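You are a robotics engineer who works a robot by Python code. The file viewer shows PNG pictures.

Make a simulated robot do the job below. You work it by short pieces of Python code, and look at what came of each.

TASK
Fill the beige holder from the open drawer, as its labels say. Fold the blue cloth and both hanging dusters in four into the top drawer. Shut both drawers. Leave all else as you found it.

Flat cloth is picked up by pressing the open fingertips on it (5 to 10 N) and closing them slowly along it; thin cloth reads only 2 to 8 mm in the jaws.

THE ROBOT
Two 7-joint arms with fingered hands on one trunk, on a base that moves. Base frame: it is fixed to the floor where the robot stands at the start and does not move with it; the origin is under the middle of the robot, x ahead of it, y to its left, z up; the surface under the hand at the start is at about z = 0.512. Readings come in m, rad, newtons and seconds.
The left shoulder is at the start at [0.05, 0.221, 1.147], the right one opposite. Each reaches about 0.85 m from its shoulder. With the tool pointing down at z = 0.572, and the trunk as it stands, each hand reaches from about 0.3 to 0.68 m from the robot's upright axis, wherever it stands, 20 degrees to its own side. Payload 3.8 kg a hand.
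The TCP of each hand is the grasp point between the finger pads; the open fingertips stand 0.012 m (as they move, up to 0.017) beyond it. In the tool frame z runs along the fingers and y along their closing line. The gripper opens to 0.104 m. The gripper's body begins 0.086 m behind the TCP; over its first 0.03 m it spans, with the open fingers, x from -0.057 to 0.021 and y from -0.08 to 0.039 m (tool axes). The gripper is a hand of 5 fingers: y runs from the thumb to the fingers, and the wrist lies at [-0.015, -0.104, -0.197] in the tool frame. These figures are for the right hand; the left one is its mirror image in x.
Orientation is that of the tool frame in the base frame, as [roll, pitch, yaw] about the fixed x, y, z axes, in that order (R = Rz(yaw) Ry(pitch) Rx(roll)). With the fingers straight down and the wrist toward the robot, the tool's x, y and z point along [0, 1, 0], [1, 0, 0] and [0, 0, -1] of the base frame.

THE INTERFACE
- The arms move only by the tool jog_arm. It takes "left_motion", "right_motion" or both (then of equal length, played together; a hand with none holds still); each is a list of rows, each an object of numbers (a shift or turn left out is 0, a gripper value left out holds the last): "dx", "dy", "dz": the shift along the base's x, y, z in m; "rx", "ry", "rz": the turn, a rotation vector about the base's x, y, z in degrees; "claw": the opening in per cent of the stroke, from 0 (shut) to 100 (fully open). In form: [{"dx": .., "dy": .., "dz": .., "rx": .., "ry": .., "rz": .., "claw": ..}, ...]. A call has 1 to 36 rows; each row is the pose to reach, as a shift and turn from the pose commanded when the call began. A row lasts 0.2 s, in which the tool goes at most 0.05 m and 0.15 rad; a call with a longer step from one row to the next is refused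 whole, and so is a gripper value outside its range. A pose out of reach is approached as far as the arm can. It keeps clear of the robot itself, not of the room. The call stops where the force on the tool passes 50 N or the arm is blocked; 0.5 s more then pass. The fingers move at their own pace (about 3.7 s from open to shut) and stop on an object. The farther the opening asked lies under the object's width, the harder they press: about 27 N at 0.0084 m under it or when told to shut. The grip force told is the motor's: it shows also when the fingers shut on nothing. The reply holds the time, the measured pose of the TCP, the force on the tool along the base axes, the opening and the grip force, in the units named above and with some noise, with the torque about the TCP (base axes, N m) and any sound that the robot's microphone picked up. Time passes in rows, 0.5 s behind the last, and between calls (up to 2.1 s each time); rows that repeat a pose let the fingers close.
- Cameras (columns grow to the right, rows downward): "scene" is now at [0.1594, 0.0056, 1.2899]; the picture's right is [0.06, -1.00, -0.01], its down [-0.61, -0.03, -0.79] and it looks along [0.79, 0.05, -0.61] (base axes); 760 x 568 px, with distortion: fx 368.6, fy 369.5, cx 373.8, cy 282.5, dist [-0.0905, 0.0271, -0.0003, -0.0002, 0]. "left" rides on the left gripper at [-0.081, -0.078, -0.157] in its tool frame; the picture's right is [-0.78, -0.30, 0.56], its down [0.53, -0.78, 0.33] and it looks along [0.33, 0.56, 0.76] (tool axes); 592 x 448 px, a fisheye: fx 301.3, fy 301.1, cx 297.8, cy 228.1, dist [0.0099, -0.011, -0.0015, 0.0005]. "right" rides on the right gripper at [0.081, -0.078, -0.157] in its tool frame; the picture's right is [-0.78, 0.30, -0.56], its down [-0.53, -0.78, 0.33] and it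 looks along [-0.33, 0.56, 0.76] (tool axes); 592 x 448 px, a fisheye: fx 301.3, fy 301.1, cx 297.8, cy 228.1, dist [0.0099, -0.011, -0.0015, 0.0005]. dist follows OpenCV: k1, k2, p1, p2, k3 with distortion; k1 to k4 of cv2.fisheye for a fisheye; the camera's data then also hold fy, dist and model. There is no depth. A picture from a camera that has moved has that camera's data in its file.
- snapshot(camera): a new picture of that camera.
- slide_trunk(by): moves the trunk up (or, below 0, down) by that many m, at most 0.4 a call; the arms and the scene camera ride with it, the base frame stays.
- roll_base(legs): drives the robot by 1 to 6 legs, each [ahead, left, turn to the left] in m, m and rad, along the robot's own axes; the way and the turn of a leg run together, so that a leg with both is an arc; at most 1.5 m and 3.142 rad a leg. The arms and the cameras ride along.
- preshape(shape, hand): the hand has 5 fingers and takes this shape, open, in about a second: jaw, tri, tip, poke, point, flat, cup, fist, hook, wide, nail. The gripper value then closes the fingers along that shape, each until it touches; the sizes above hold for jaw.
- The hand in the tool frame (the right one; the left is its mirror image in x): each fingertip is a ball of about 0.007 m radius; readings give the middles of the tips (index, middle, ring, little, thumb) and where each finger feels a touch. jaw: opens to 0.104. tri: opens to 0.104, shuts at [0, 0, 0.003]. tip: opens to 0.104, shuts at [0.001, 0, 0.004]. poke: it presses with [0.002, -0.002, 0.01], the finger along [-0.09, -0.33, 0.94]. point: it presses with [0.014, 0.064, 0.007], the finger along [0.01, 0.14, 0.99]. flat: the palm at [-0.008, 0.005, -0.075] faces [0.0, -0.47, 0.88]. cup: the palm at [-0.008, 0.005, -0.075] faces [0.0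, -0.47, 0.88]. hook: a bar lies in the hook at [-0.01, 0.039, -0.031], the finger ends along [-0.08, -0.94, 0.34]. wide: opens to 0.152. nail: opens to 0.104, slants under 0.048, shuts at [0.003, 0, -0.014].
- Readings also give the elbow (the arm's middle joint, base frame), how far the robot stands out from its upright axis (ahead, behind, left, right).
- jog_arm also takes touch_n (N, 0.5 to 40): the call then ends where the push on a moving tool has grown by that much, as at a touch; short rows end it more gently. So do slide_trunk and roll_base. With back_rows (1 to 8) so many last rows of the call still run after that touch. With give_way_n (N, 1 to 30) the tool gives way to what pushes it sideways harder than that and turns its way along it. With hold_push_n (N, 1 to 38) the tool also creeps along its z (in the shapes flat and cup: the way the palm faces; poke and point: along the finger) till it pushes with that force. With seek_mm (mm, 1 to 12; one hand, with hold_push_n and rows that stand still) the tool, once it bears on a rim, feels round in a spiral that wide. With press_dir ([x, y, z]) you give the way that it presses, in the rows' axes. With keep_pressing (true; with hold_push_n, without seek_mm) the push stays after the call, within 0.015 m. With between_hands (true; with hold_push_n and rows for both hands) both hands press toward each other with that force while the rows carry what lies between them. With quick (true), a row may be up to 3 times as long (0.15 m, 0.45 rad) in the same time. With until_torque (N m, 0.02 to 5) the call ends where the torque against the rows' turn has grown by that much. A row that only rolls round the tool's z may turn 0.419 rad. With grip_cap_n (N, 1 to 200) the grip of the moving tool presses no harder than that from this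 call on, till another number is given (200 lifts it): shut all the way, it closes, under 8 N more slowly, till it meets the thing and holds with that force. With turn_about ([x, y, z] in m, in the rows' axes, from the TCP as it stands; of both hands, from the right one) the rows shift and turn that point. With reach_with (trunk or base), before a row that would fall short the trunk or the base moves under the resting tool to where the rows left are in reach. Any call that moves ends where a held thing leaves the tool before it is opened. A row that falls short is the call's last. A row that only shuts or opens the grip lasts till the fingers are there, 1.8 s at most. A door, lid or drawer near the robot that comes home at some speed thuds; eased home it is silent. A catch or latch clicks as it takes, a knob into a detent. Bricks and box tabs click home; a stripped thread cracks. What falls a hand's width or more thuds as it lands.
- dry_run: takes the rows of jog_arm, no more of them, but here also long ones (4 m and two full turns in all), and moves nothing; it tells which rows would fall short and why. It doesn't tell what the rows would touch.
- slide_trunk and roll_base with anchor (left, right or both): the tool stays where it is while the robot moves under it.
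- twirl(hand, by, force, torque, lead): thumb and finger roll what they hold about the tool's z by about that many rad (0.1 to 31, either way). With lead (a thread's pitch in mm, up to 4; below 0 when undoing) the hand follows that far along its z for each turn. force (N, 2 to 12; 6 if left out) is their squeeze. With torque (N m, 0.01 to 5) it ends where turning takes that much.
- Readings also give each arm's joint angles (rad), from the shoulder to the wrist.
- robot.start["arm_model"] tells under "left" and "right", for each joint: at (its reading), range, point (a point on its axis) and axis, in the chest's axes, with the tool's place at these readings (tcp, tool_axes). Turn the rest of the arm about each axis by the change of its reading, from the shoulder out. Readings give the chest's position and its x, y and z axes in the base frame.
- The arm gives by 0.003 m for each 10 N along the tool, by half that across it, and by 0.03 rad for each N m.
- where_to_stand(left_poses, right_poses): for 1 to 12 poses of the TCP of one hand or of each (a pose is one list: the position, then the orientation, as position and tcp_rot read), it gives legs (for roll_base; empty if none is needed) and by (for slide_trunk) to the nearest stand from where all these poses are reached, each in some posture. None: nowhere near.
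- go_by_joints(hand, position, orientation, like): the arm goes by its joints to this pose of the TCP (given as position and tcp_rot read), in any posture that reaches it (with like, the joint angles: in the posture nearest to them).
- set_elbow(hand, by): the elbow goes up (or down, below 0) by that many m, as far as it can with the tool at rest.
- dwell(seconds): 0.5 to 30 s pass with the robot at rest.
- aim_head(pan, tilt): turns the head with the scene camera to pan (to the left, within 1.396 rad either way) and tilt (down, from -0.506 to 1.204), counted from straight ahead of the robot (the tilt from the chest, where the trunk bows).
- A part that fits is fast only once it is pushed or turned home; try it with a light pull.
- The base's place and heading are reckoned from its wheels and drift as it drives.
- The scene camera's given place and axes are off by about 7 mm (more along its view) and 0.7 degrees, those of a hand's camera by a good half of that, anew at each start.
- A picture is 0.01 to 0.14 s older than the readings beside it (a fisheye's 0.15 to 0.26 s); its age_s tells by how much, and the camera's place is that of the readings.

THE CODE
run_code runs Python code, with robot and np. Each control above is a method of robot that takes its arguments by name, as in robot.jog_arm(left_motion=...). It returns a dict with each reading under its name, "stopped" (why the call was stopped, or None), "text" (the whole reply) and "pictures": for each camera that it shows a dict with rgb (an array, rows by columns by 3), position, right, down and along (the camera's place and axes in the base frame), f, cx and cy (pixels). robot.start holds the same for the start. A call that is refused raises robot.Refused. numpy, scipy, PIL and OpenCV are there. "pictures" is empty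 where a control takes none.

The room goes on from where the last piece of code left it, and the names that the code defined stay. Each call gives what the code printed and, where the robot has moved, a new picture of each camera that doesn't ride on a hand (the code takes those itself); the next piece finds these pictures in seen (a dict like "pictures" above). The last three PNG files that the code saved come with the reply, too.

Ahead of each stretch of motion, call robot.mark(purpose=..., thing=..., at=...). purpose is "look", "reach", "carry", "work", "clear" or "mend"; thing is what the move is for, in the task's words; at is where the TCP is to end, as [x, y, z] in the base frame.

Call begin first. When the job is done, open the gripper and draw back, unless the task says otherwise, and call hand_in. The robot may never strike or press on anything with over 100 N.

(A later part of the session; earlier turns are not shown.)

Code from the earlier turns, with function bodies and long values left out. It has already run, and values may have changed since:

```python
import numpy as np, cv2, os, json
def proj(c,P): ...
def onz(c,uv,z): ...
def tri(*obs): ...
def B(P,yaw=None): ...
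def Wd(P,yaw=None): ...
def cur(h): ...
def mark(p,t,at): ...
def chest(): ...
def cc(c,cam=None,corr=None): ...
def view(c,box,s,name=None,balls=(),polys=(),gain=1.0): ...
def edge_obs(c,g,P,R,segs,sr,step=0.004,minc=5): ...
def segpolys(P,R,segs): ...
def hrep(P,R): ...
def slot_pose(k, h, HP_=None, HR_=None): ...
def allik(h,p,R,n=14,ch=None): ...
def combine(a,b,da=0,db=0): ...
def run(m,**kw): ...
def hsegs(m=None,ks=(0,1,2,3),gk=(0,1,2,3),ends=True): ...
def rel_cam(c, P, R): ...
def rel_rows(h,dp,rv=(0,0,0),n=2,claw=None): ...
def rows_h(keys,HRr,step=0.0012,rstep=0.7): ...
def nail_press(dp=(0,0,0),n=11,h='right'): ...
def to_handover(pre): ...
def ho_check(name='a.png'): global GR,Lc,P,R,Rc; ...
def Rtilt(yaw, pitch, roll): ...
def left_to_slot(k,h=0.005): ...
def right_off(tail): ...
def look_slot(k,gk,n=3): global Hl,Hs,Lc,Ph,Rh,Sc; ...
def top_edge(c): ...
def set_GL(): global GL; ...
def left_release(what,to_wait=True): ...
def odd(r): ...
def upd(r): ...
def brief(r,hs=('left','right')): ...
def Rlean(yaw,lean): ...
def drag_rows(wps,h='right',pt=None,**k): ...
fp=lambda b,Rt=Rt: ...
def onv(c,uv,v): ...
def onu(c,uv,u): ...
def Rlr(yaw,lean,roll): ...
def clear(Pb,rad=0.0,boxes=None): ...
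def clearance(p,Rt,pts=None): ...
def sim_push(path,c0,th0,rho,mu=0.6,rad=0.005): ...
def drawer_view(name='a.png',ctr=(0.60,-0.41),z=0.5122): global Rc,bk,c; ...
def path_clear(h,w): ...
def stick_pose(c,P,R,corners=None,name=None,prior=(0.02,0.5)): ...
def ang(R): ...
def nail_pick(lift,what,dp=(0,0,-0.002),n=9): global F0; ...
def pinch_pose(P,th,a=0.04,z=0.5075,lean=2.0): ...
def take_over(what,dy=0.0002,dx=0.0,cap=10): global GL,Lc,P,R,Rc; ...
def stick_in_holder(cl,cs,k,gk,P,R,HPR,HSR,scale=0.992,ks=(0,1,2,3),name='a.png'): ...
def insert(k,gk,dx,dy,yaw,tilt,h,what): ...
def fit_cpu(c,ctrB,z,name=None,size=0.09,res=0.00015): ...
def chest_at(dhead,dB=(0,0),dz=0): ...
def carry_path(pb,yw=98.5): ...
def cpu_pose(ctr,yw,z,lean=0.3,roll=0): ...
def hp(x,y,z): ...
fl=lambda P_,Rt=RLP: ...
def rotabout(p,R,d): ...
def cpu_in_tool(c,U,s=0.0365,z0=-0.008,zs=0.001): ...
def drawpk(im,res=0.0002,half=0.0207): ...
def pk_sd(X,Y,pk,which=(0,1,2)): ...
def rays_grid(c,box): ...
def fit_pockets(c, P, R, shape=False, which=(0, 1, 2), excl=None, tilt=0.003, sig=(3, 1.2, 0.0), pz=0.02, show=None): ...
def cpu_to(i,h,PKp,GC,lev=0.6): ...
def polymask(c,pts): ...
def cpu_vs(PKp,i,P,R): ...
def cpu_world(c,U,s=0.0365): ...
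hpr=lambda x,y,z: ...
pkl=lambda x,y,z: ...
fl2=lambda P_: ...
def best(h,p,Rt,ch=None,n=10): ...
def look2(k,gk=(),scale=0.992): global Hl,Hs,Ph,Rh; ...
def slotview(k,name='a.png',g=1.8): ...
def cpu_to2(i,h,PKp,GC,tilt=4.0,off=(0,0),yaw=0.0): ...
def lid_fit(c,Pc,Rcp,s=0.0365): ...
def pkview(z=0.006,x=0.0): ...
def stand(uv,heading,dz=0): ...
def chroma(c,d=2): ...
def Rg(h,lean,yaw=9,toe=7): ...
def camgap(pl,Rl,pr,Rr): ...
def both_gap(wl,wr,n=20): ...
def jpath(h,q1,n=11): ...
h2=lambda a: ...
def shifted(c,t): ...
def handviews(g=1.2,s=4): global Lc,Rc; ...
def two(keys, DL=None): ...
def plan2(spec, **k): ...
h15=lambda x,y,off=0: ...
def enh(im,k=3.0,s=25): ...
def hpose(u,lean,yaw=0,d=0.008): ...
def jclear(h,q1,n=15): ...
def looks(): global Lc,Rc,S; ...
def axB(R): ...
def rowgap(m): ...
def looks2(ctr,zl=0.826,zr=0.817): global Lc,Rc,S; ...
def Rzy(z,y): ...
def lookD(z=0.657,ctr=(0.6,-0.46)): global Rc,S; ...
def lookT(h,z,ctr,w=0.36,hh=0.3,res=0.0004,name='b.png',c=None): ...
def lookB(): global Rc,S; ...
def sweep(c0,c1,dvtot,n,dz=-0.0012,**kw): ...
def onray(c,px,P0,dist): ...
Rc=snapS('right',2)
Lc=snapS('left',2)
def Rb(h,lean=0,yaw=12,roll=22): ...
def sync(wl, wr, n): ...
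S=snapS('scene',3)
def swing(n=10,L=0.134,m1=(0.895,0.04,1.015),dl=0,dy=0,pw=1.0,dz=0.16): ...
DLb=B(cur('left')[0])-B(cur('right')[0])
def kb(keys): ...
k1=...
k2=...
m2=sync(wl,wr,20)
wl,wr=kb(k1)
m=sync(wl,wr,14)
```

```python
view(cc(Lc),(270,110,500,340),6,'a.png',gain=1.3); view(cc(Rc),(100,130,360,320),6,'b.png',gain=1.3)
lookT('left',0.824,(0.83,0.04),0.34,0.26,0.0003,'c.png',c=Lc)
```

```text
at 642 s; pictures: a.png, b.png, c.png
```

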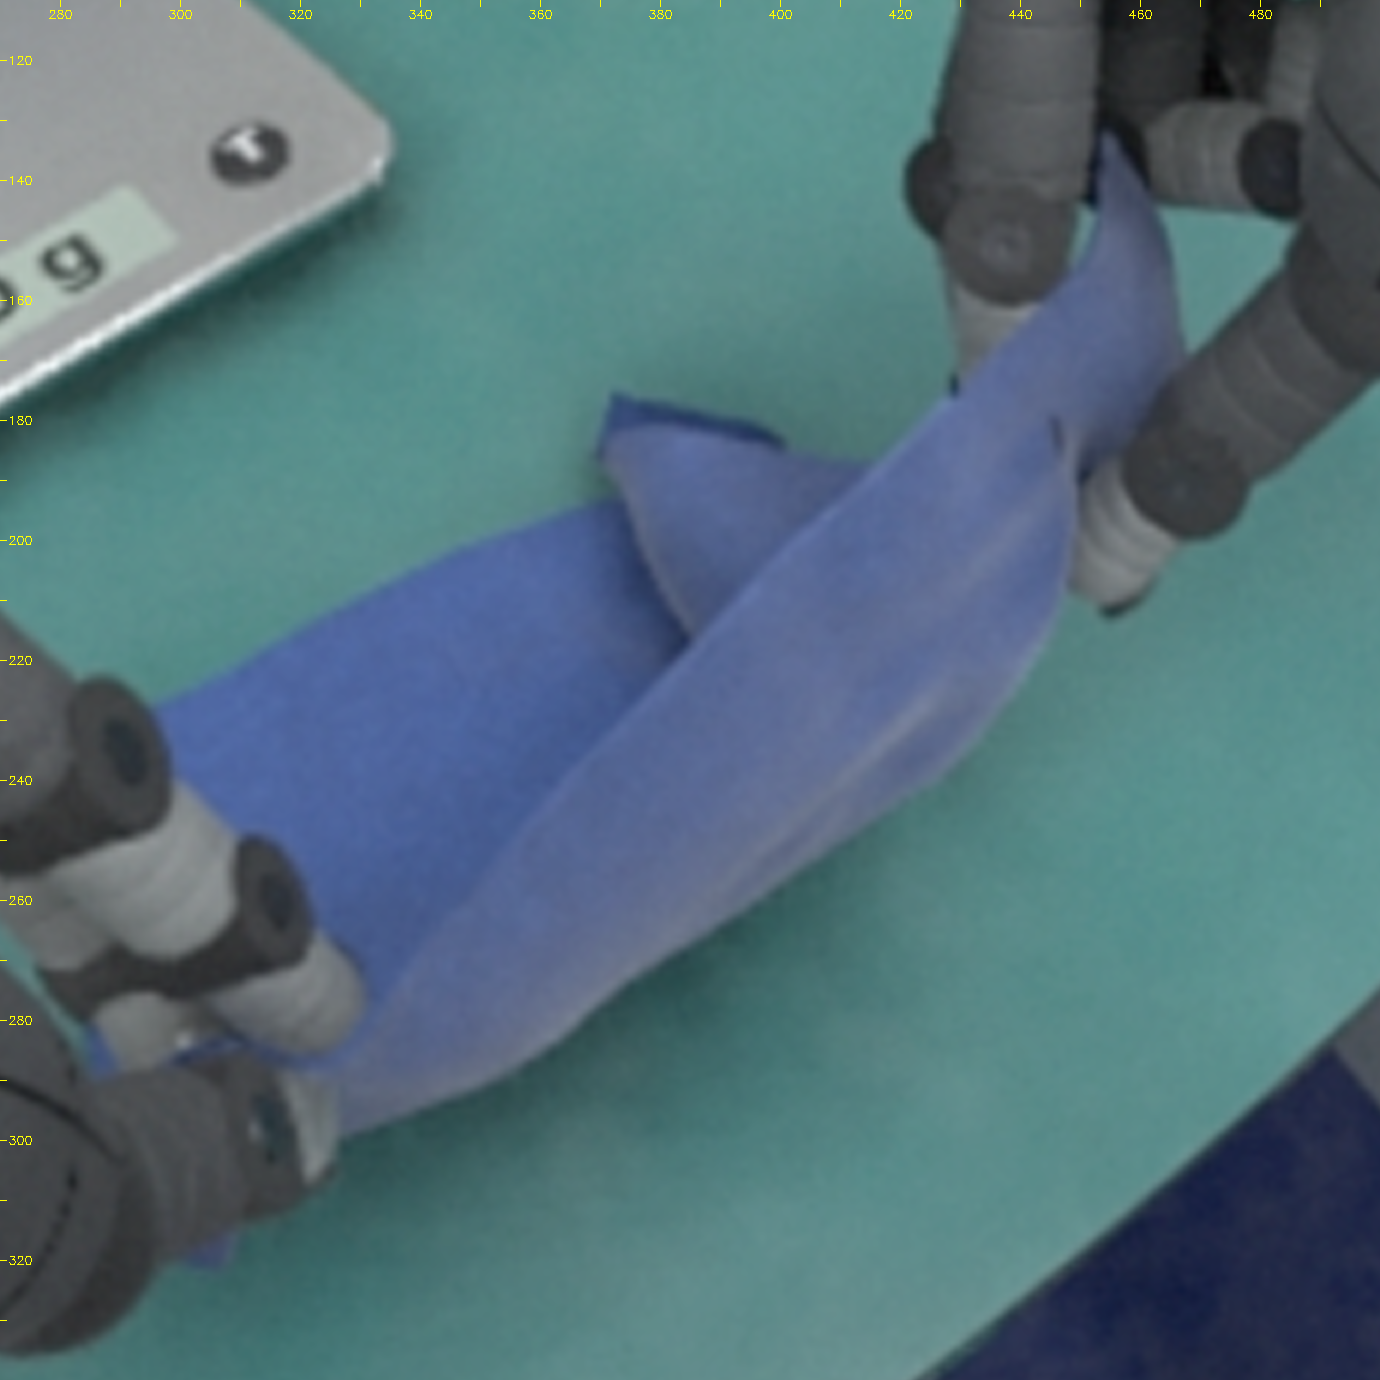

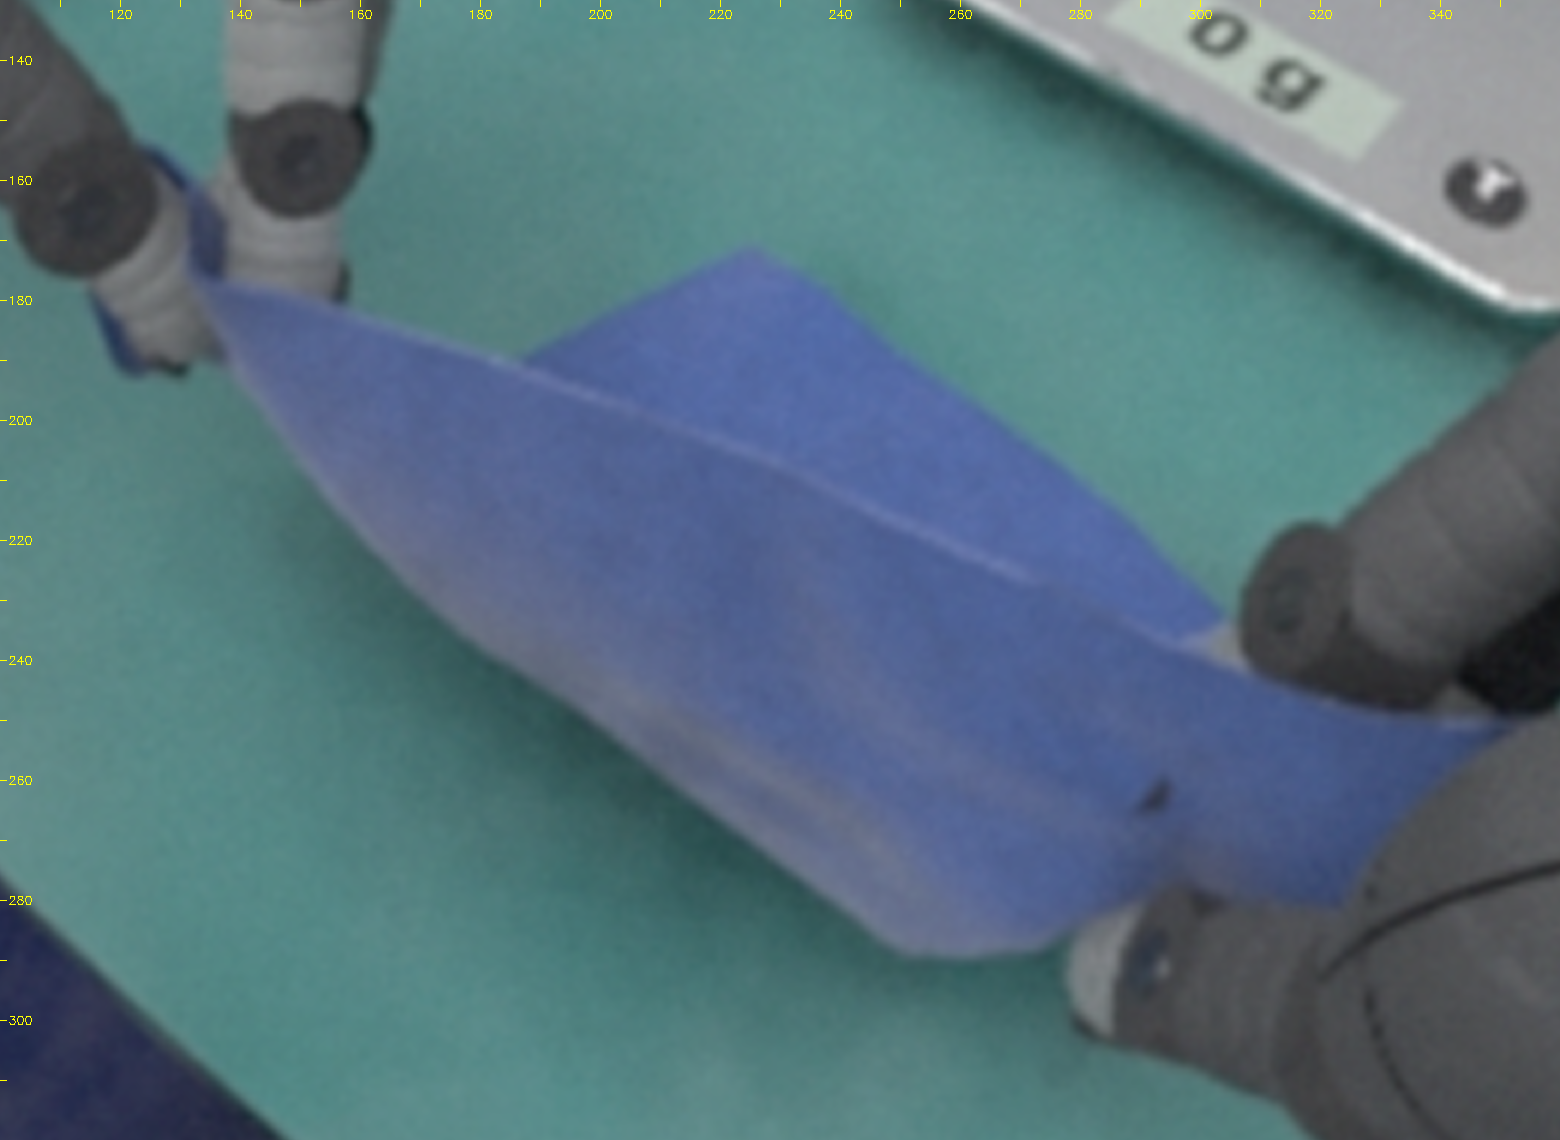

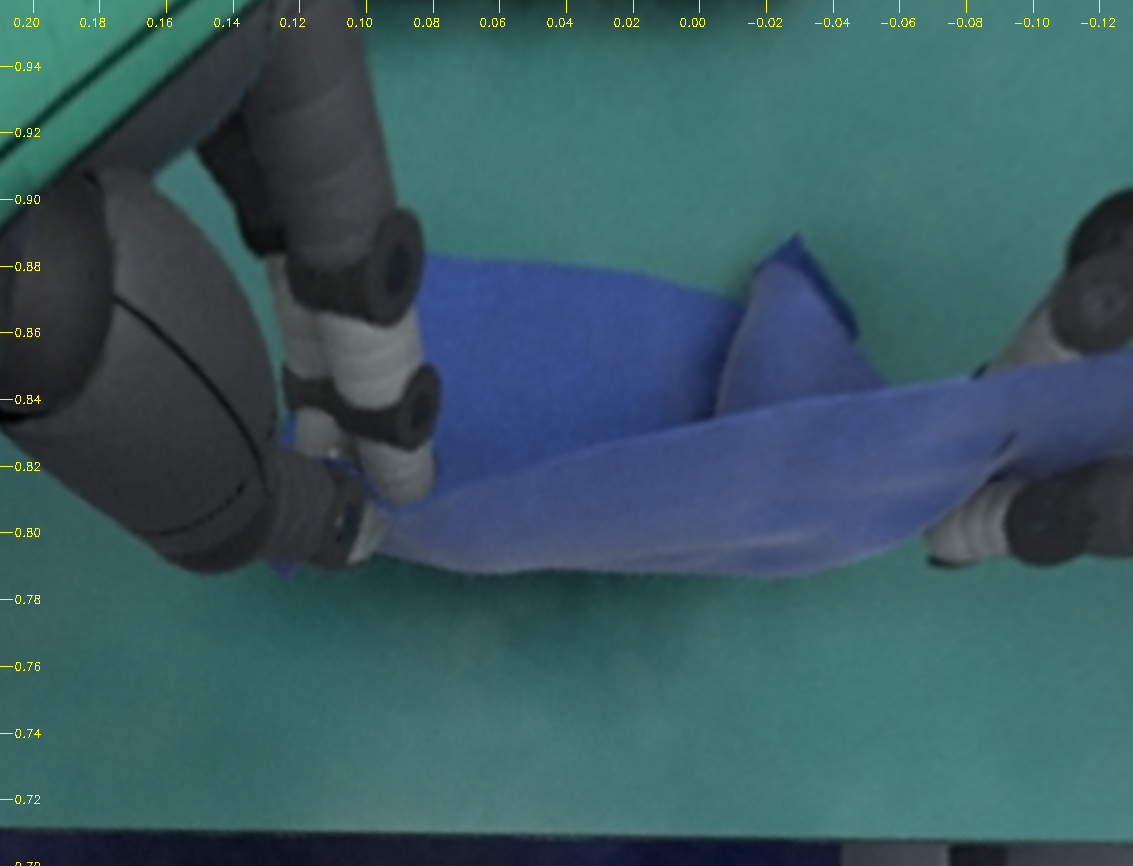

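```python
view(cc(S),(300,340,400,440),12,'a.png',gain=1.3)
for nm,a,b in [('corner',(372.3,175.5),(346.5,365.5)),('k1',(369.5,186),(343,371)),('k2',(401,183.5),(355.5,371))]:
    o=tri((cc(Lc),a),(cc(S),b)); print(nm,o if not isinstance(o,tuple) else (B(o[0]),o[1:]))
print('far left corner',B(onz(cc(Rc),(225.5,171),0.818)))
for p in [(296,228),(345,202),(373,193)]: print(B(onz(cc(Lc),p,0.824)))
```

```text
corner (array([ 0.8686, -0.0159,  0.846 ]), ([0.0047, 0.0047],))
k1 (array([ 0.8685, -0.0106,  0.833 ]), ([0.0039, 0.0039],))
k2 (array([ 0.8314, -0.0204,  0.8718]), ([0.0001, 0.0001],))
far left corner [0.878  0.1068 0.818 ]
[0.8835 0.0816 0.824 ]
[0.8783 0.0192 0.824 ]
[ 0.8684 -0.0133  0.824 ]
at 642 s; pictures: a.png
```

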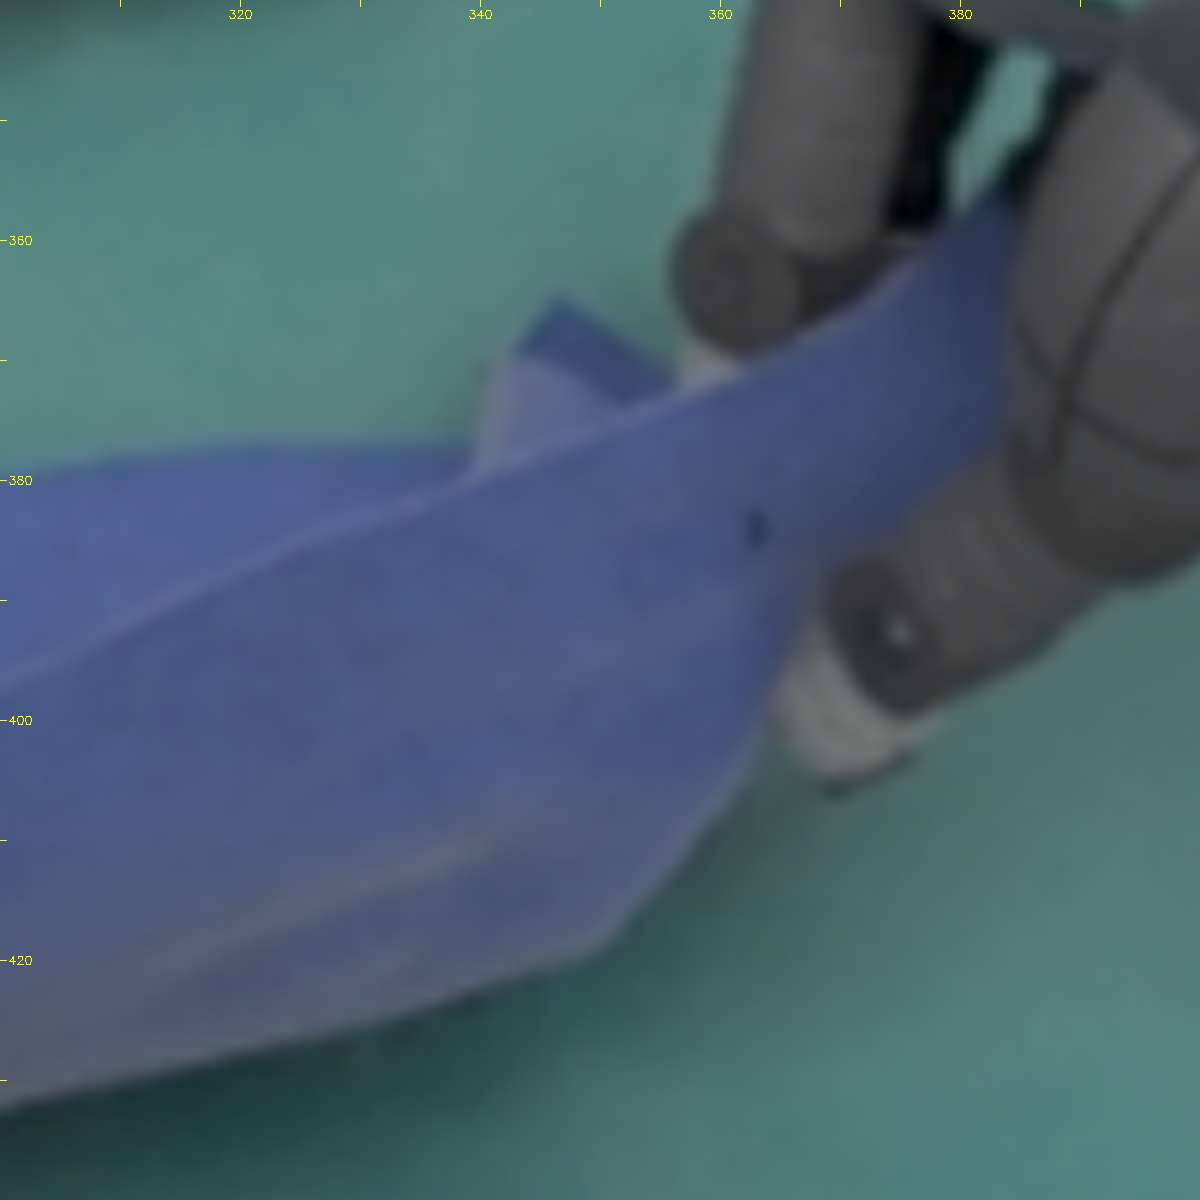

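```python
cl,cr,cs=cc(Lc),cc(Rc),cc(S)
print(B(cl['position']),B(cr['position']),B(cs['position']))
T,e=tri((cl,(311.5,135.3)),(cr,(347.7,162.2))); print('T',B(T),e,'proj scene',proj(cs,T), 'seen (319.5,319.3)')
Tl=onz(cl,(311.5,135.3),T[2]); print(proj(cs,Tl))
off=np.array([319.5,319.3])-np.array(proj(cs,Tl)).ravel()
for nm,a,b in [('corner',(372.3,175.5),(346.5,364.8)),('k1',(369.5,186),(341.2,370.5))]:
    o=tri((cl,a),(cs,np.array(b)-off)); print(nm,B(o[0]),o[1])
    for z in (0.824,0.84,0.855,0.87): print('  ',z,B(onz(cl,a,z)),B(onz(cs,np.array(b)-off,z)))
```

```text
[0.6991 0.1104 1.1005] [ 0.6947 -0.0274  1.0756] [0.5338 0.0598 1.2948]
T [ 0.9766 -0.0024  0.8385] [0.0063, 0.0063] proj scene [323.7344 317.3174] seen (319.5,319.3)
[324.1219 313.3297]
corner [ 0.8892 -0.0287  0.8246] [0.0001, 0.0001]
   0.824 [ 0.8895 -0.0289  0.824 ] [ 0.8897 -0.0288  0.824 ]
   0.84 [ 0.8785 -0.0209  0.84  ] [ 0.8776 -0.0258  0.84  ]
   0.855 [ 0.8681 -0.0133  0.855 ] [ 0.8662 -0.0229  0.855 ]
   0.87 [ 0.8578 -0.0057  0.87  ] [ 0.8549 -0.0201  0.87  ]
k1 [ 0.8819 -0.0182  0.8212] [0.001, 0.001]
   0.824 [ 0.879  -0.0164  0.824 ] [ 0.881 -0.018  0.824]
   0.84 [ 0.8686 -0.0091  0.84  ] [ 0.8692 -0.0154  0.84  ]
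   0.855 [ 0.8588 -0.0022  0.855 ] [ 0.8581 -0.0129  0.855 ]
   0.87 [0.8491 0.0047 0.87  ] [ 0.8471 -0.0104  0.87  ]
at 642 s; pictures: none, as the robot has not moved
```

```python
wr=[(Wd([0.766,-0.066,0.882]),Rb('right',0))]; wl=[(Wd([0.766,0.063,0.918]),Rb('left',0))]
m=sync(wl,wr,5); print(robot.dry_run(**m)['text'][:200]); print(np.round(rowgap(m),3))
mark('work','blue cloth',wr[-1][0]); r=run(m)
looks2(None); view(cc(Lc),(230,90,500,340),5,'b.png',gain=1.3); lookT('left',0.824,(0.83,0.02),0.34,0.26,0.0003,'c.png',c=Lc)
```

```text
every row is in reach
left fingertips at the last pose, as now bent (base frame): [[0.741, 0.198, 0.917], [0.741, 0.212, 0.911], [0.736, 0.254, 0.968], [0.735, 0.268, 0.969], [0.732, 0.206, 0.913]]
ri
[0.088 0.087 0.087 0.087 0.087]
t 643.6 stopped: None
  left B [0.766  0.0634 0.9174] F [-0.2, -0.5, -0.4]  w 0.0 gf 14.5 elb [0.66 0.49 1.19] q [ 1.88  0.74 -1.96  2.36  0.74 -0.94  1.87] touch None
  right B [ 0.7663 -0.0667  0.8817] F [-0.5, -0.4, -0.2]  w 0.0 gf 14.0 elb [ 0.48 -0.42  1.13] q [ 1.    1.5  -1.24  2.45  0.92 -0.69  1.08] touch None
at 644 s; pictures: scene, a.png, b.png, c.png
```

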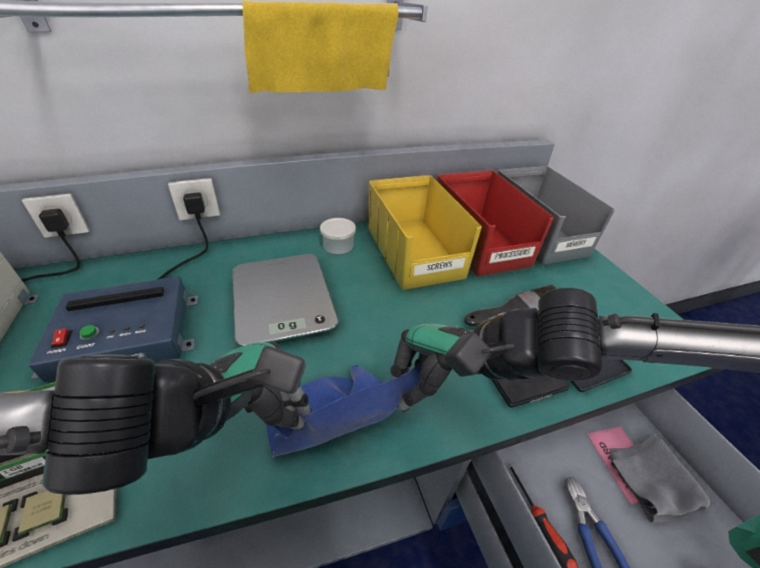

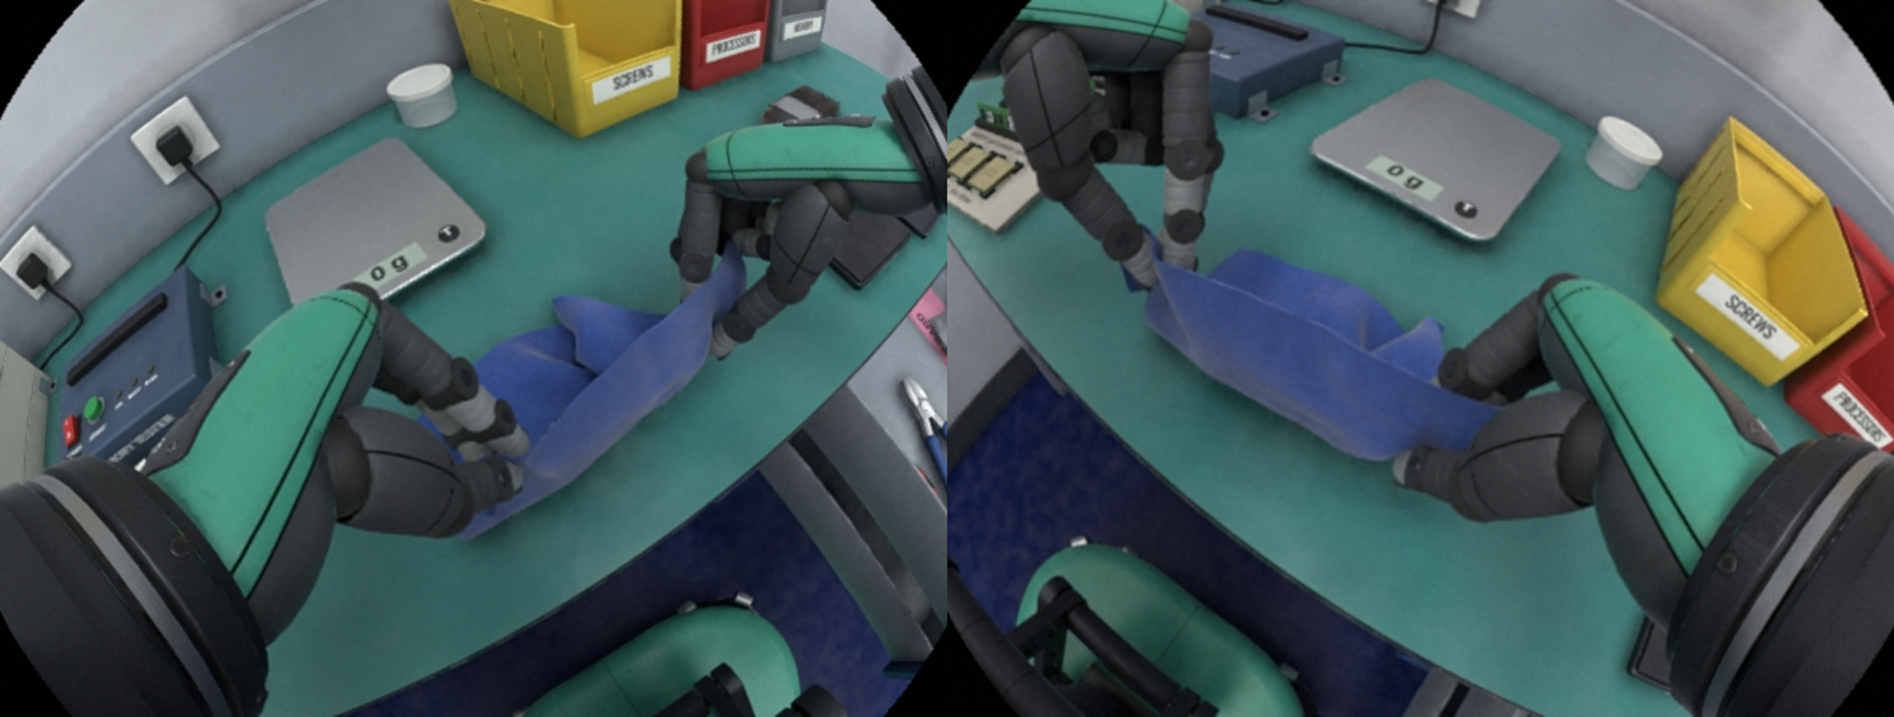

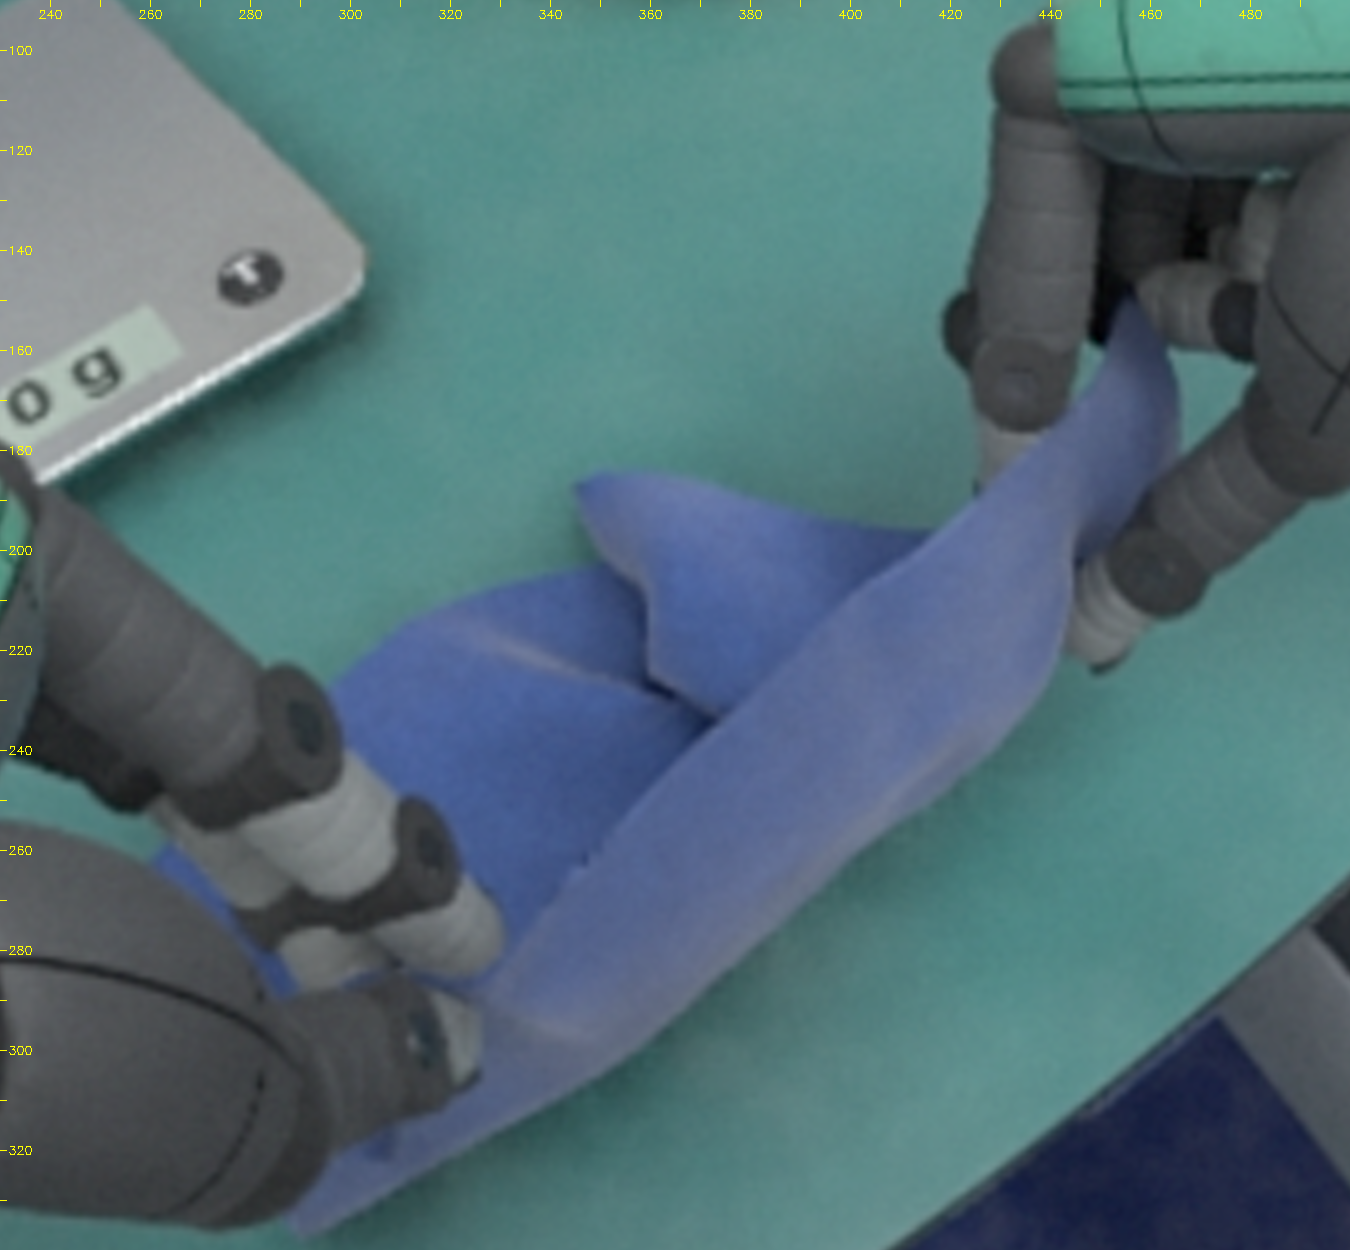

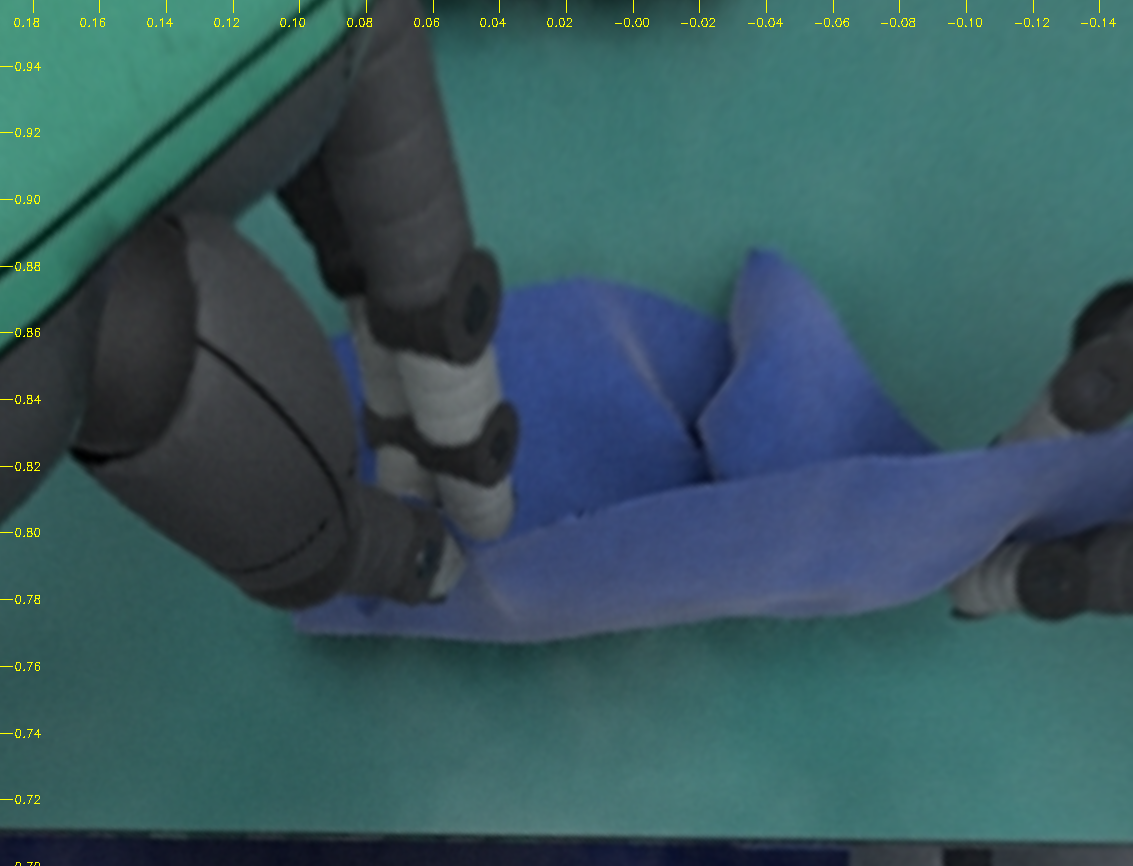

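```python
wr=[(Wd([0.772,-0.03,0.895]),Rb('right',0)),(Wd([0.77,0.01,0.895]),Rb('right',0)),(Wd([0.765,0.05,0.892]),Rb('right',0))]
wl=[(Wd([0.772,0.100,0.927]),Rb('left',0)),(Wd([0.77,0.14,0.927]),Rb('left',0)),(Wd([0.765,0.18,0.924]),Rb('left',0))]
m=sync(wl,wr,9); t=robot.dry_run(**m)['text']; print(t[:200]); print(np.round(rowgap(m),3))
if t.startswith('every row'):
    mark('mend','blue cloth',wr[-1][0]); r=run(m)
    looks2(None); view(cc(Lc),(230,90,500,340),5,'b.png',gain=1.3); lookT('left',0.824,(0.83,0.08),0.34,0.26,0.0003,'c.png',c=Lc)
```

```text
every row is in reach
left fingertips at the last pose, as now bent (base frame): [[0.718, 0.312, 0.923], [0.718, 0.326, 0.918], [0.713, 0.368, 0.975], [0.712, 0.382, 0.976], [0.709, 0.321, 0.92]]
rig
[0.087 0.087 0.087 0.087 0.087 0.087 0.087 0.087 0.087]
t 645.9 stopped: None
  left B [0.7644 0.1794 0.9243] F [-0.1, -0.6, -0.2]  w 0.0 gf 13.8 elb [0.55 0.58 1.18] q [ 2.    1.25 -2.09  2.5   0.91 -0.78  1.42] touch None
  right B [0.7646 0.0499 0.8921] F [-0.6, -0.7, -0.4]  w 0.0 gf 14.0 elb [ 0.58 -0.37  1.06] q [ 1.07  1.04 -1.28  2.44  0.68 -1.07  1.37] touch None
at 646 s; pictures: scene, a.png, b.png, c.png
```

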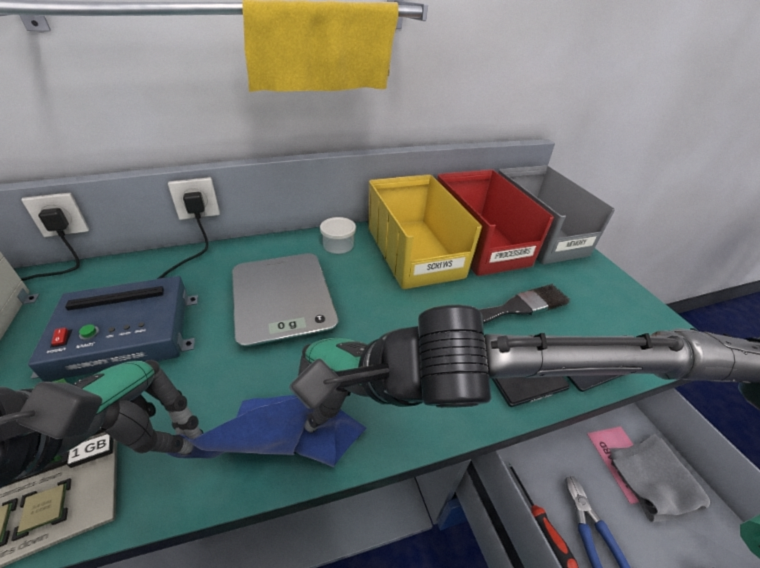

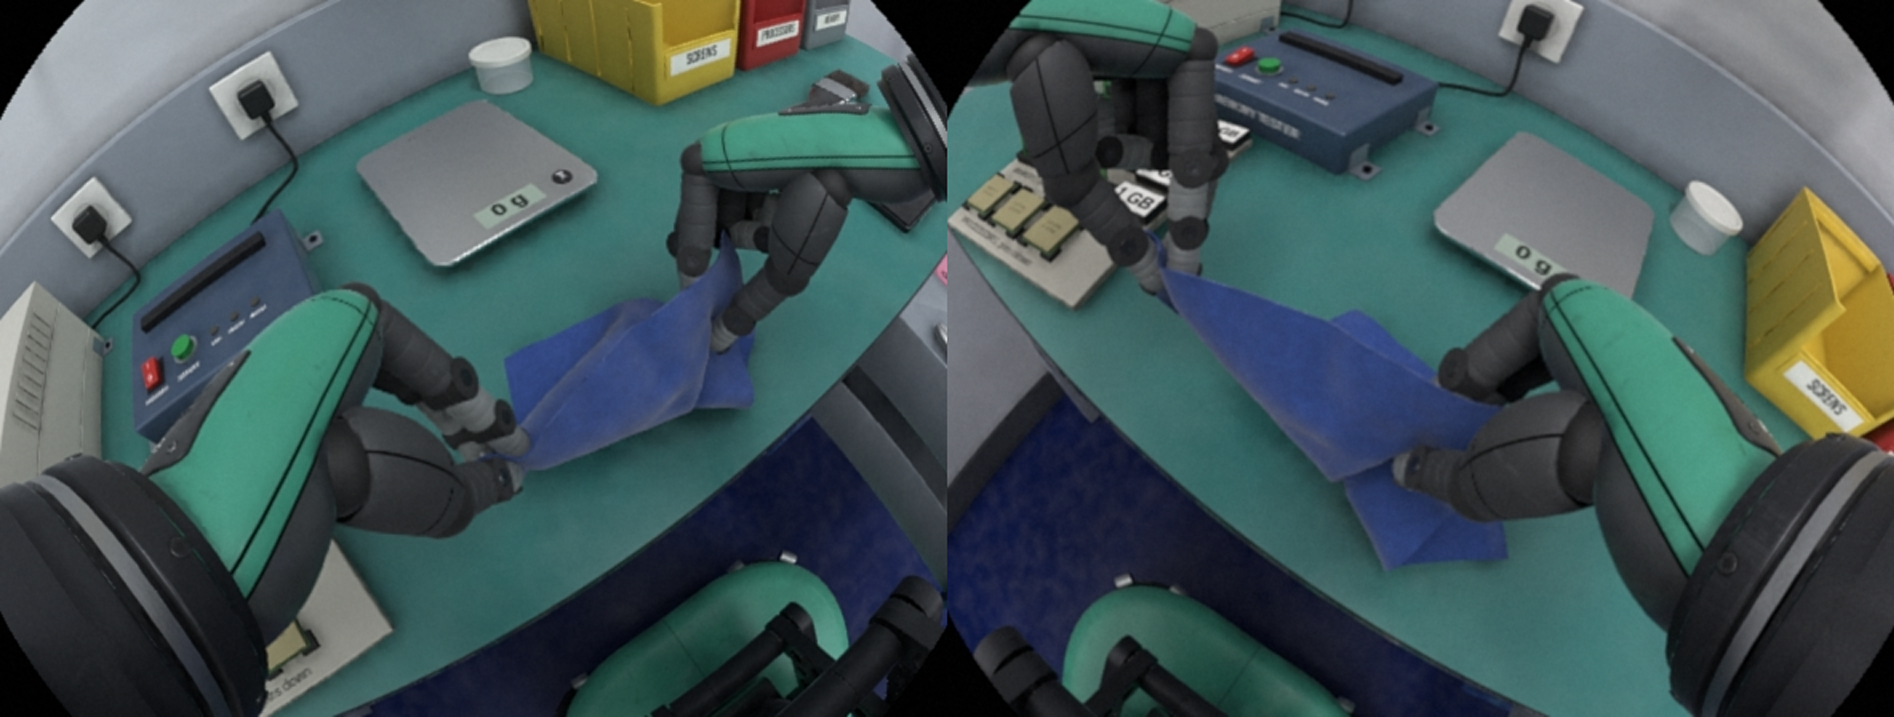

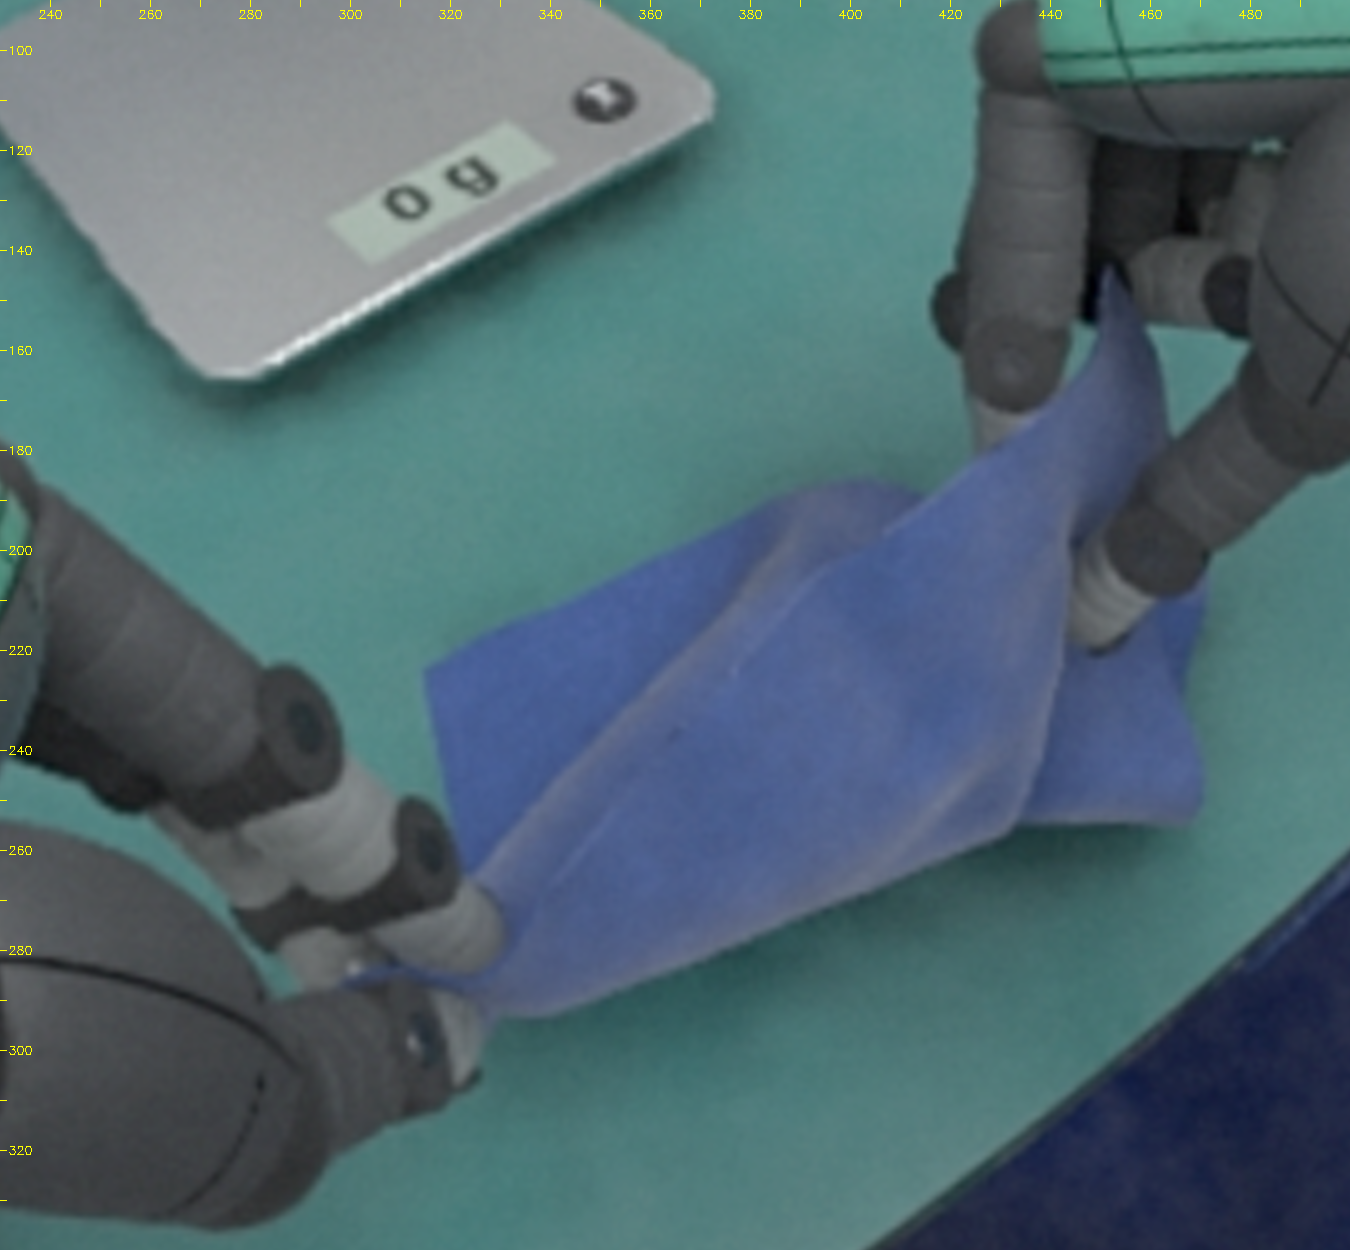

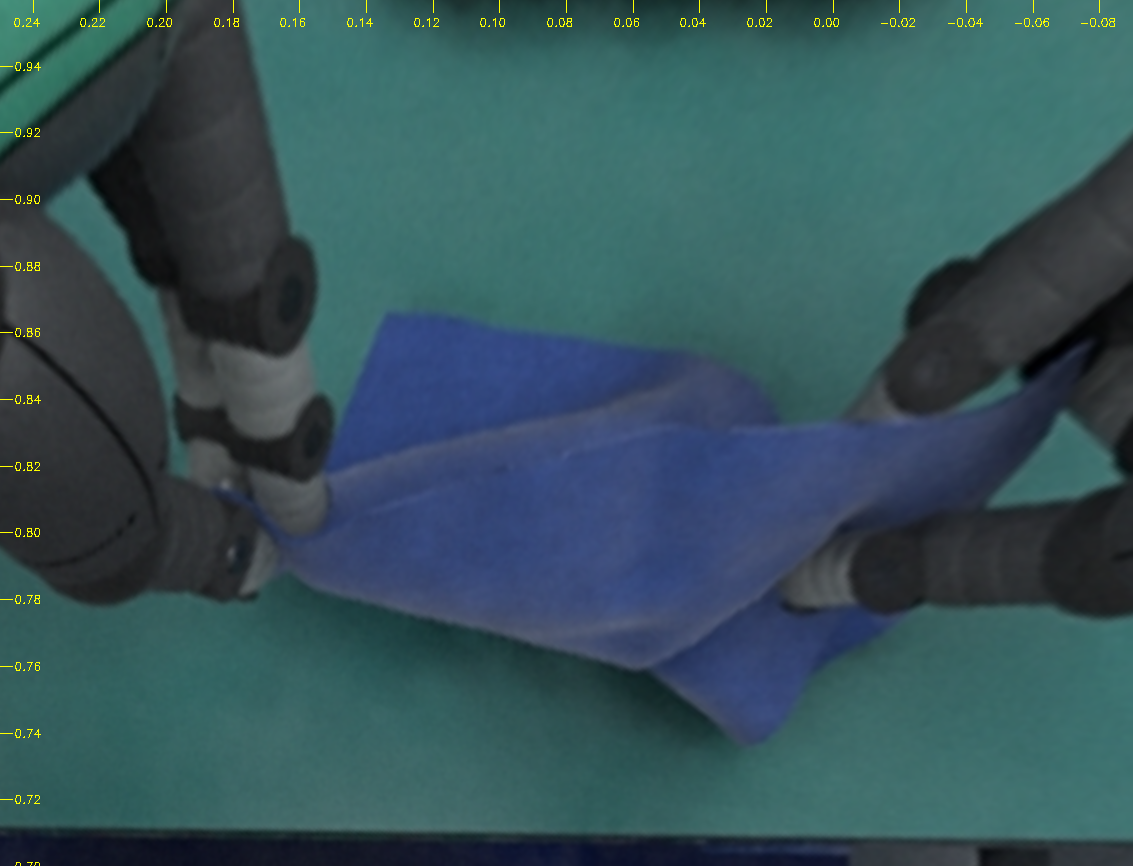

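```python
def kb2(keys,dv=0.129):
    wl=[];wr=[]
    for (u,v,z,lean,du,dz) in keys:
        b=np.array([u,v,z]); d=np.sqrt(0.1335**2-du**2-(dz-0.005)**2)
        wr.append((Wd(b),Rb('right',lean))); wl.append((Wd(b+[du,d,dz]),Rb('left',lean)))
    return wl,wr
wl,wr=kb2([(0.795,0.02,0.945,0,0,0.034),(0.835,-0.015,0.99,0,0,0.036),(0.875,-0.035,1.005,0,0,0.036),(0.905,-0.05,1.005,0,0,0.036)])
m=sync(wl,wr,12); t=robot.dry_run(**m)['text']; print(t[:60]); print(np.round(rowgap(m),3))
if t.startswith('every row'):
    mark('mend','blue cloth',wr[-1][0]); r=run(m)
    looks2(None); view(S,(180,190,440,410),6,'b.png',gain=1.3)
```

```text
every row is in reach
left fingertips at the last pose, as n
[0.086 0.087 0.088 0.088 0.088 0.087 0.087 0.087 0.087 0.087 0.087 0.087]
t 649.0 stopped: None
  left B [0.9055 0.0797 1.0413] F [-0.1, -0.5, -0.1]  w 0.0 gf 13.9 elb [0.66 0.47 1.25] q [ 2.12  0.69 -1.86  1.9   1.44 -0.82  1.26] touch None
  right B [ 0.9052 -0.0501  1.005 ] F [-0.9, -0.5, -0.7]  w 0.0 gf 14.0 elb [ 0.59 -0.38  1.11] q [ 1.34  1.1  -1.08  1.99  1.35 -1.06  0.79] touch None
at 651 s; pictures: scene, a.png, b.png
```

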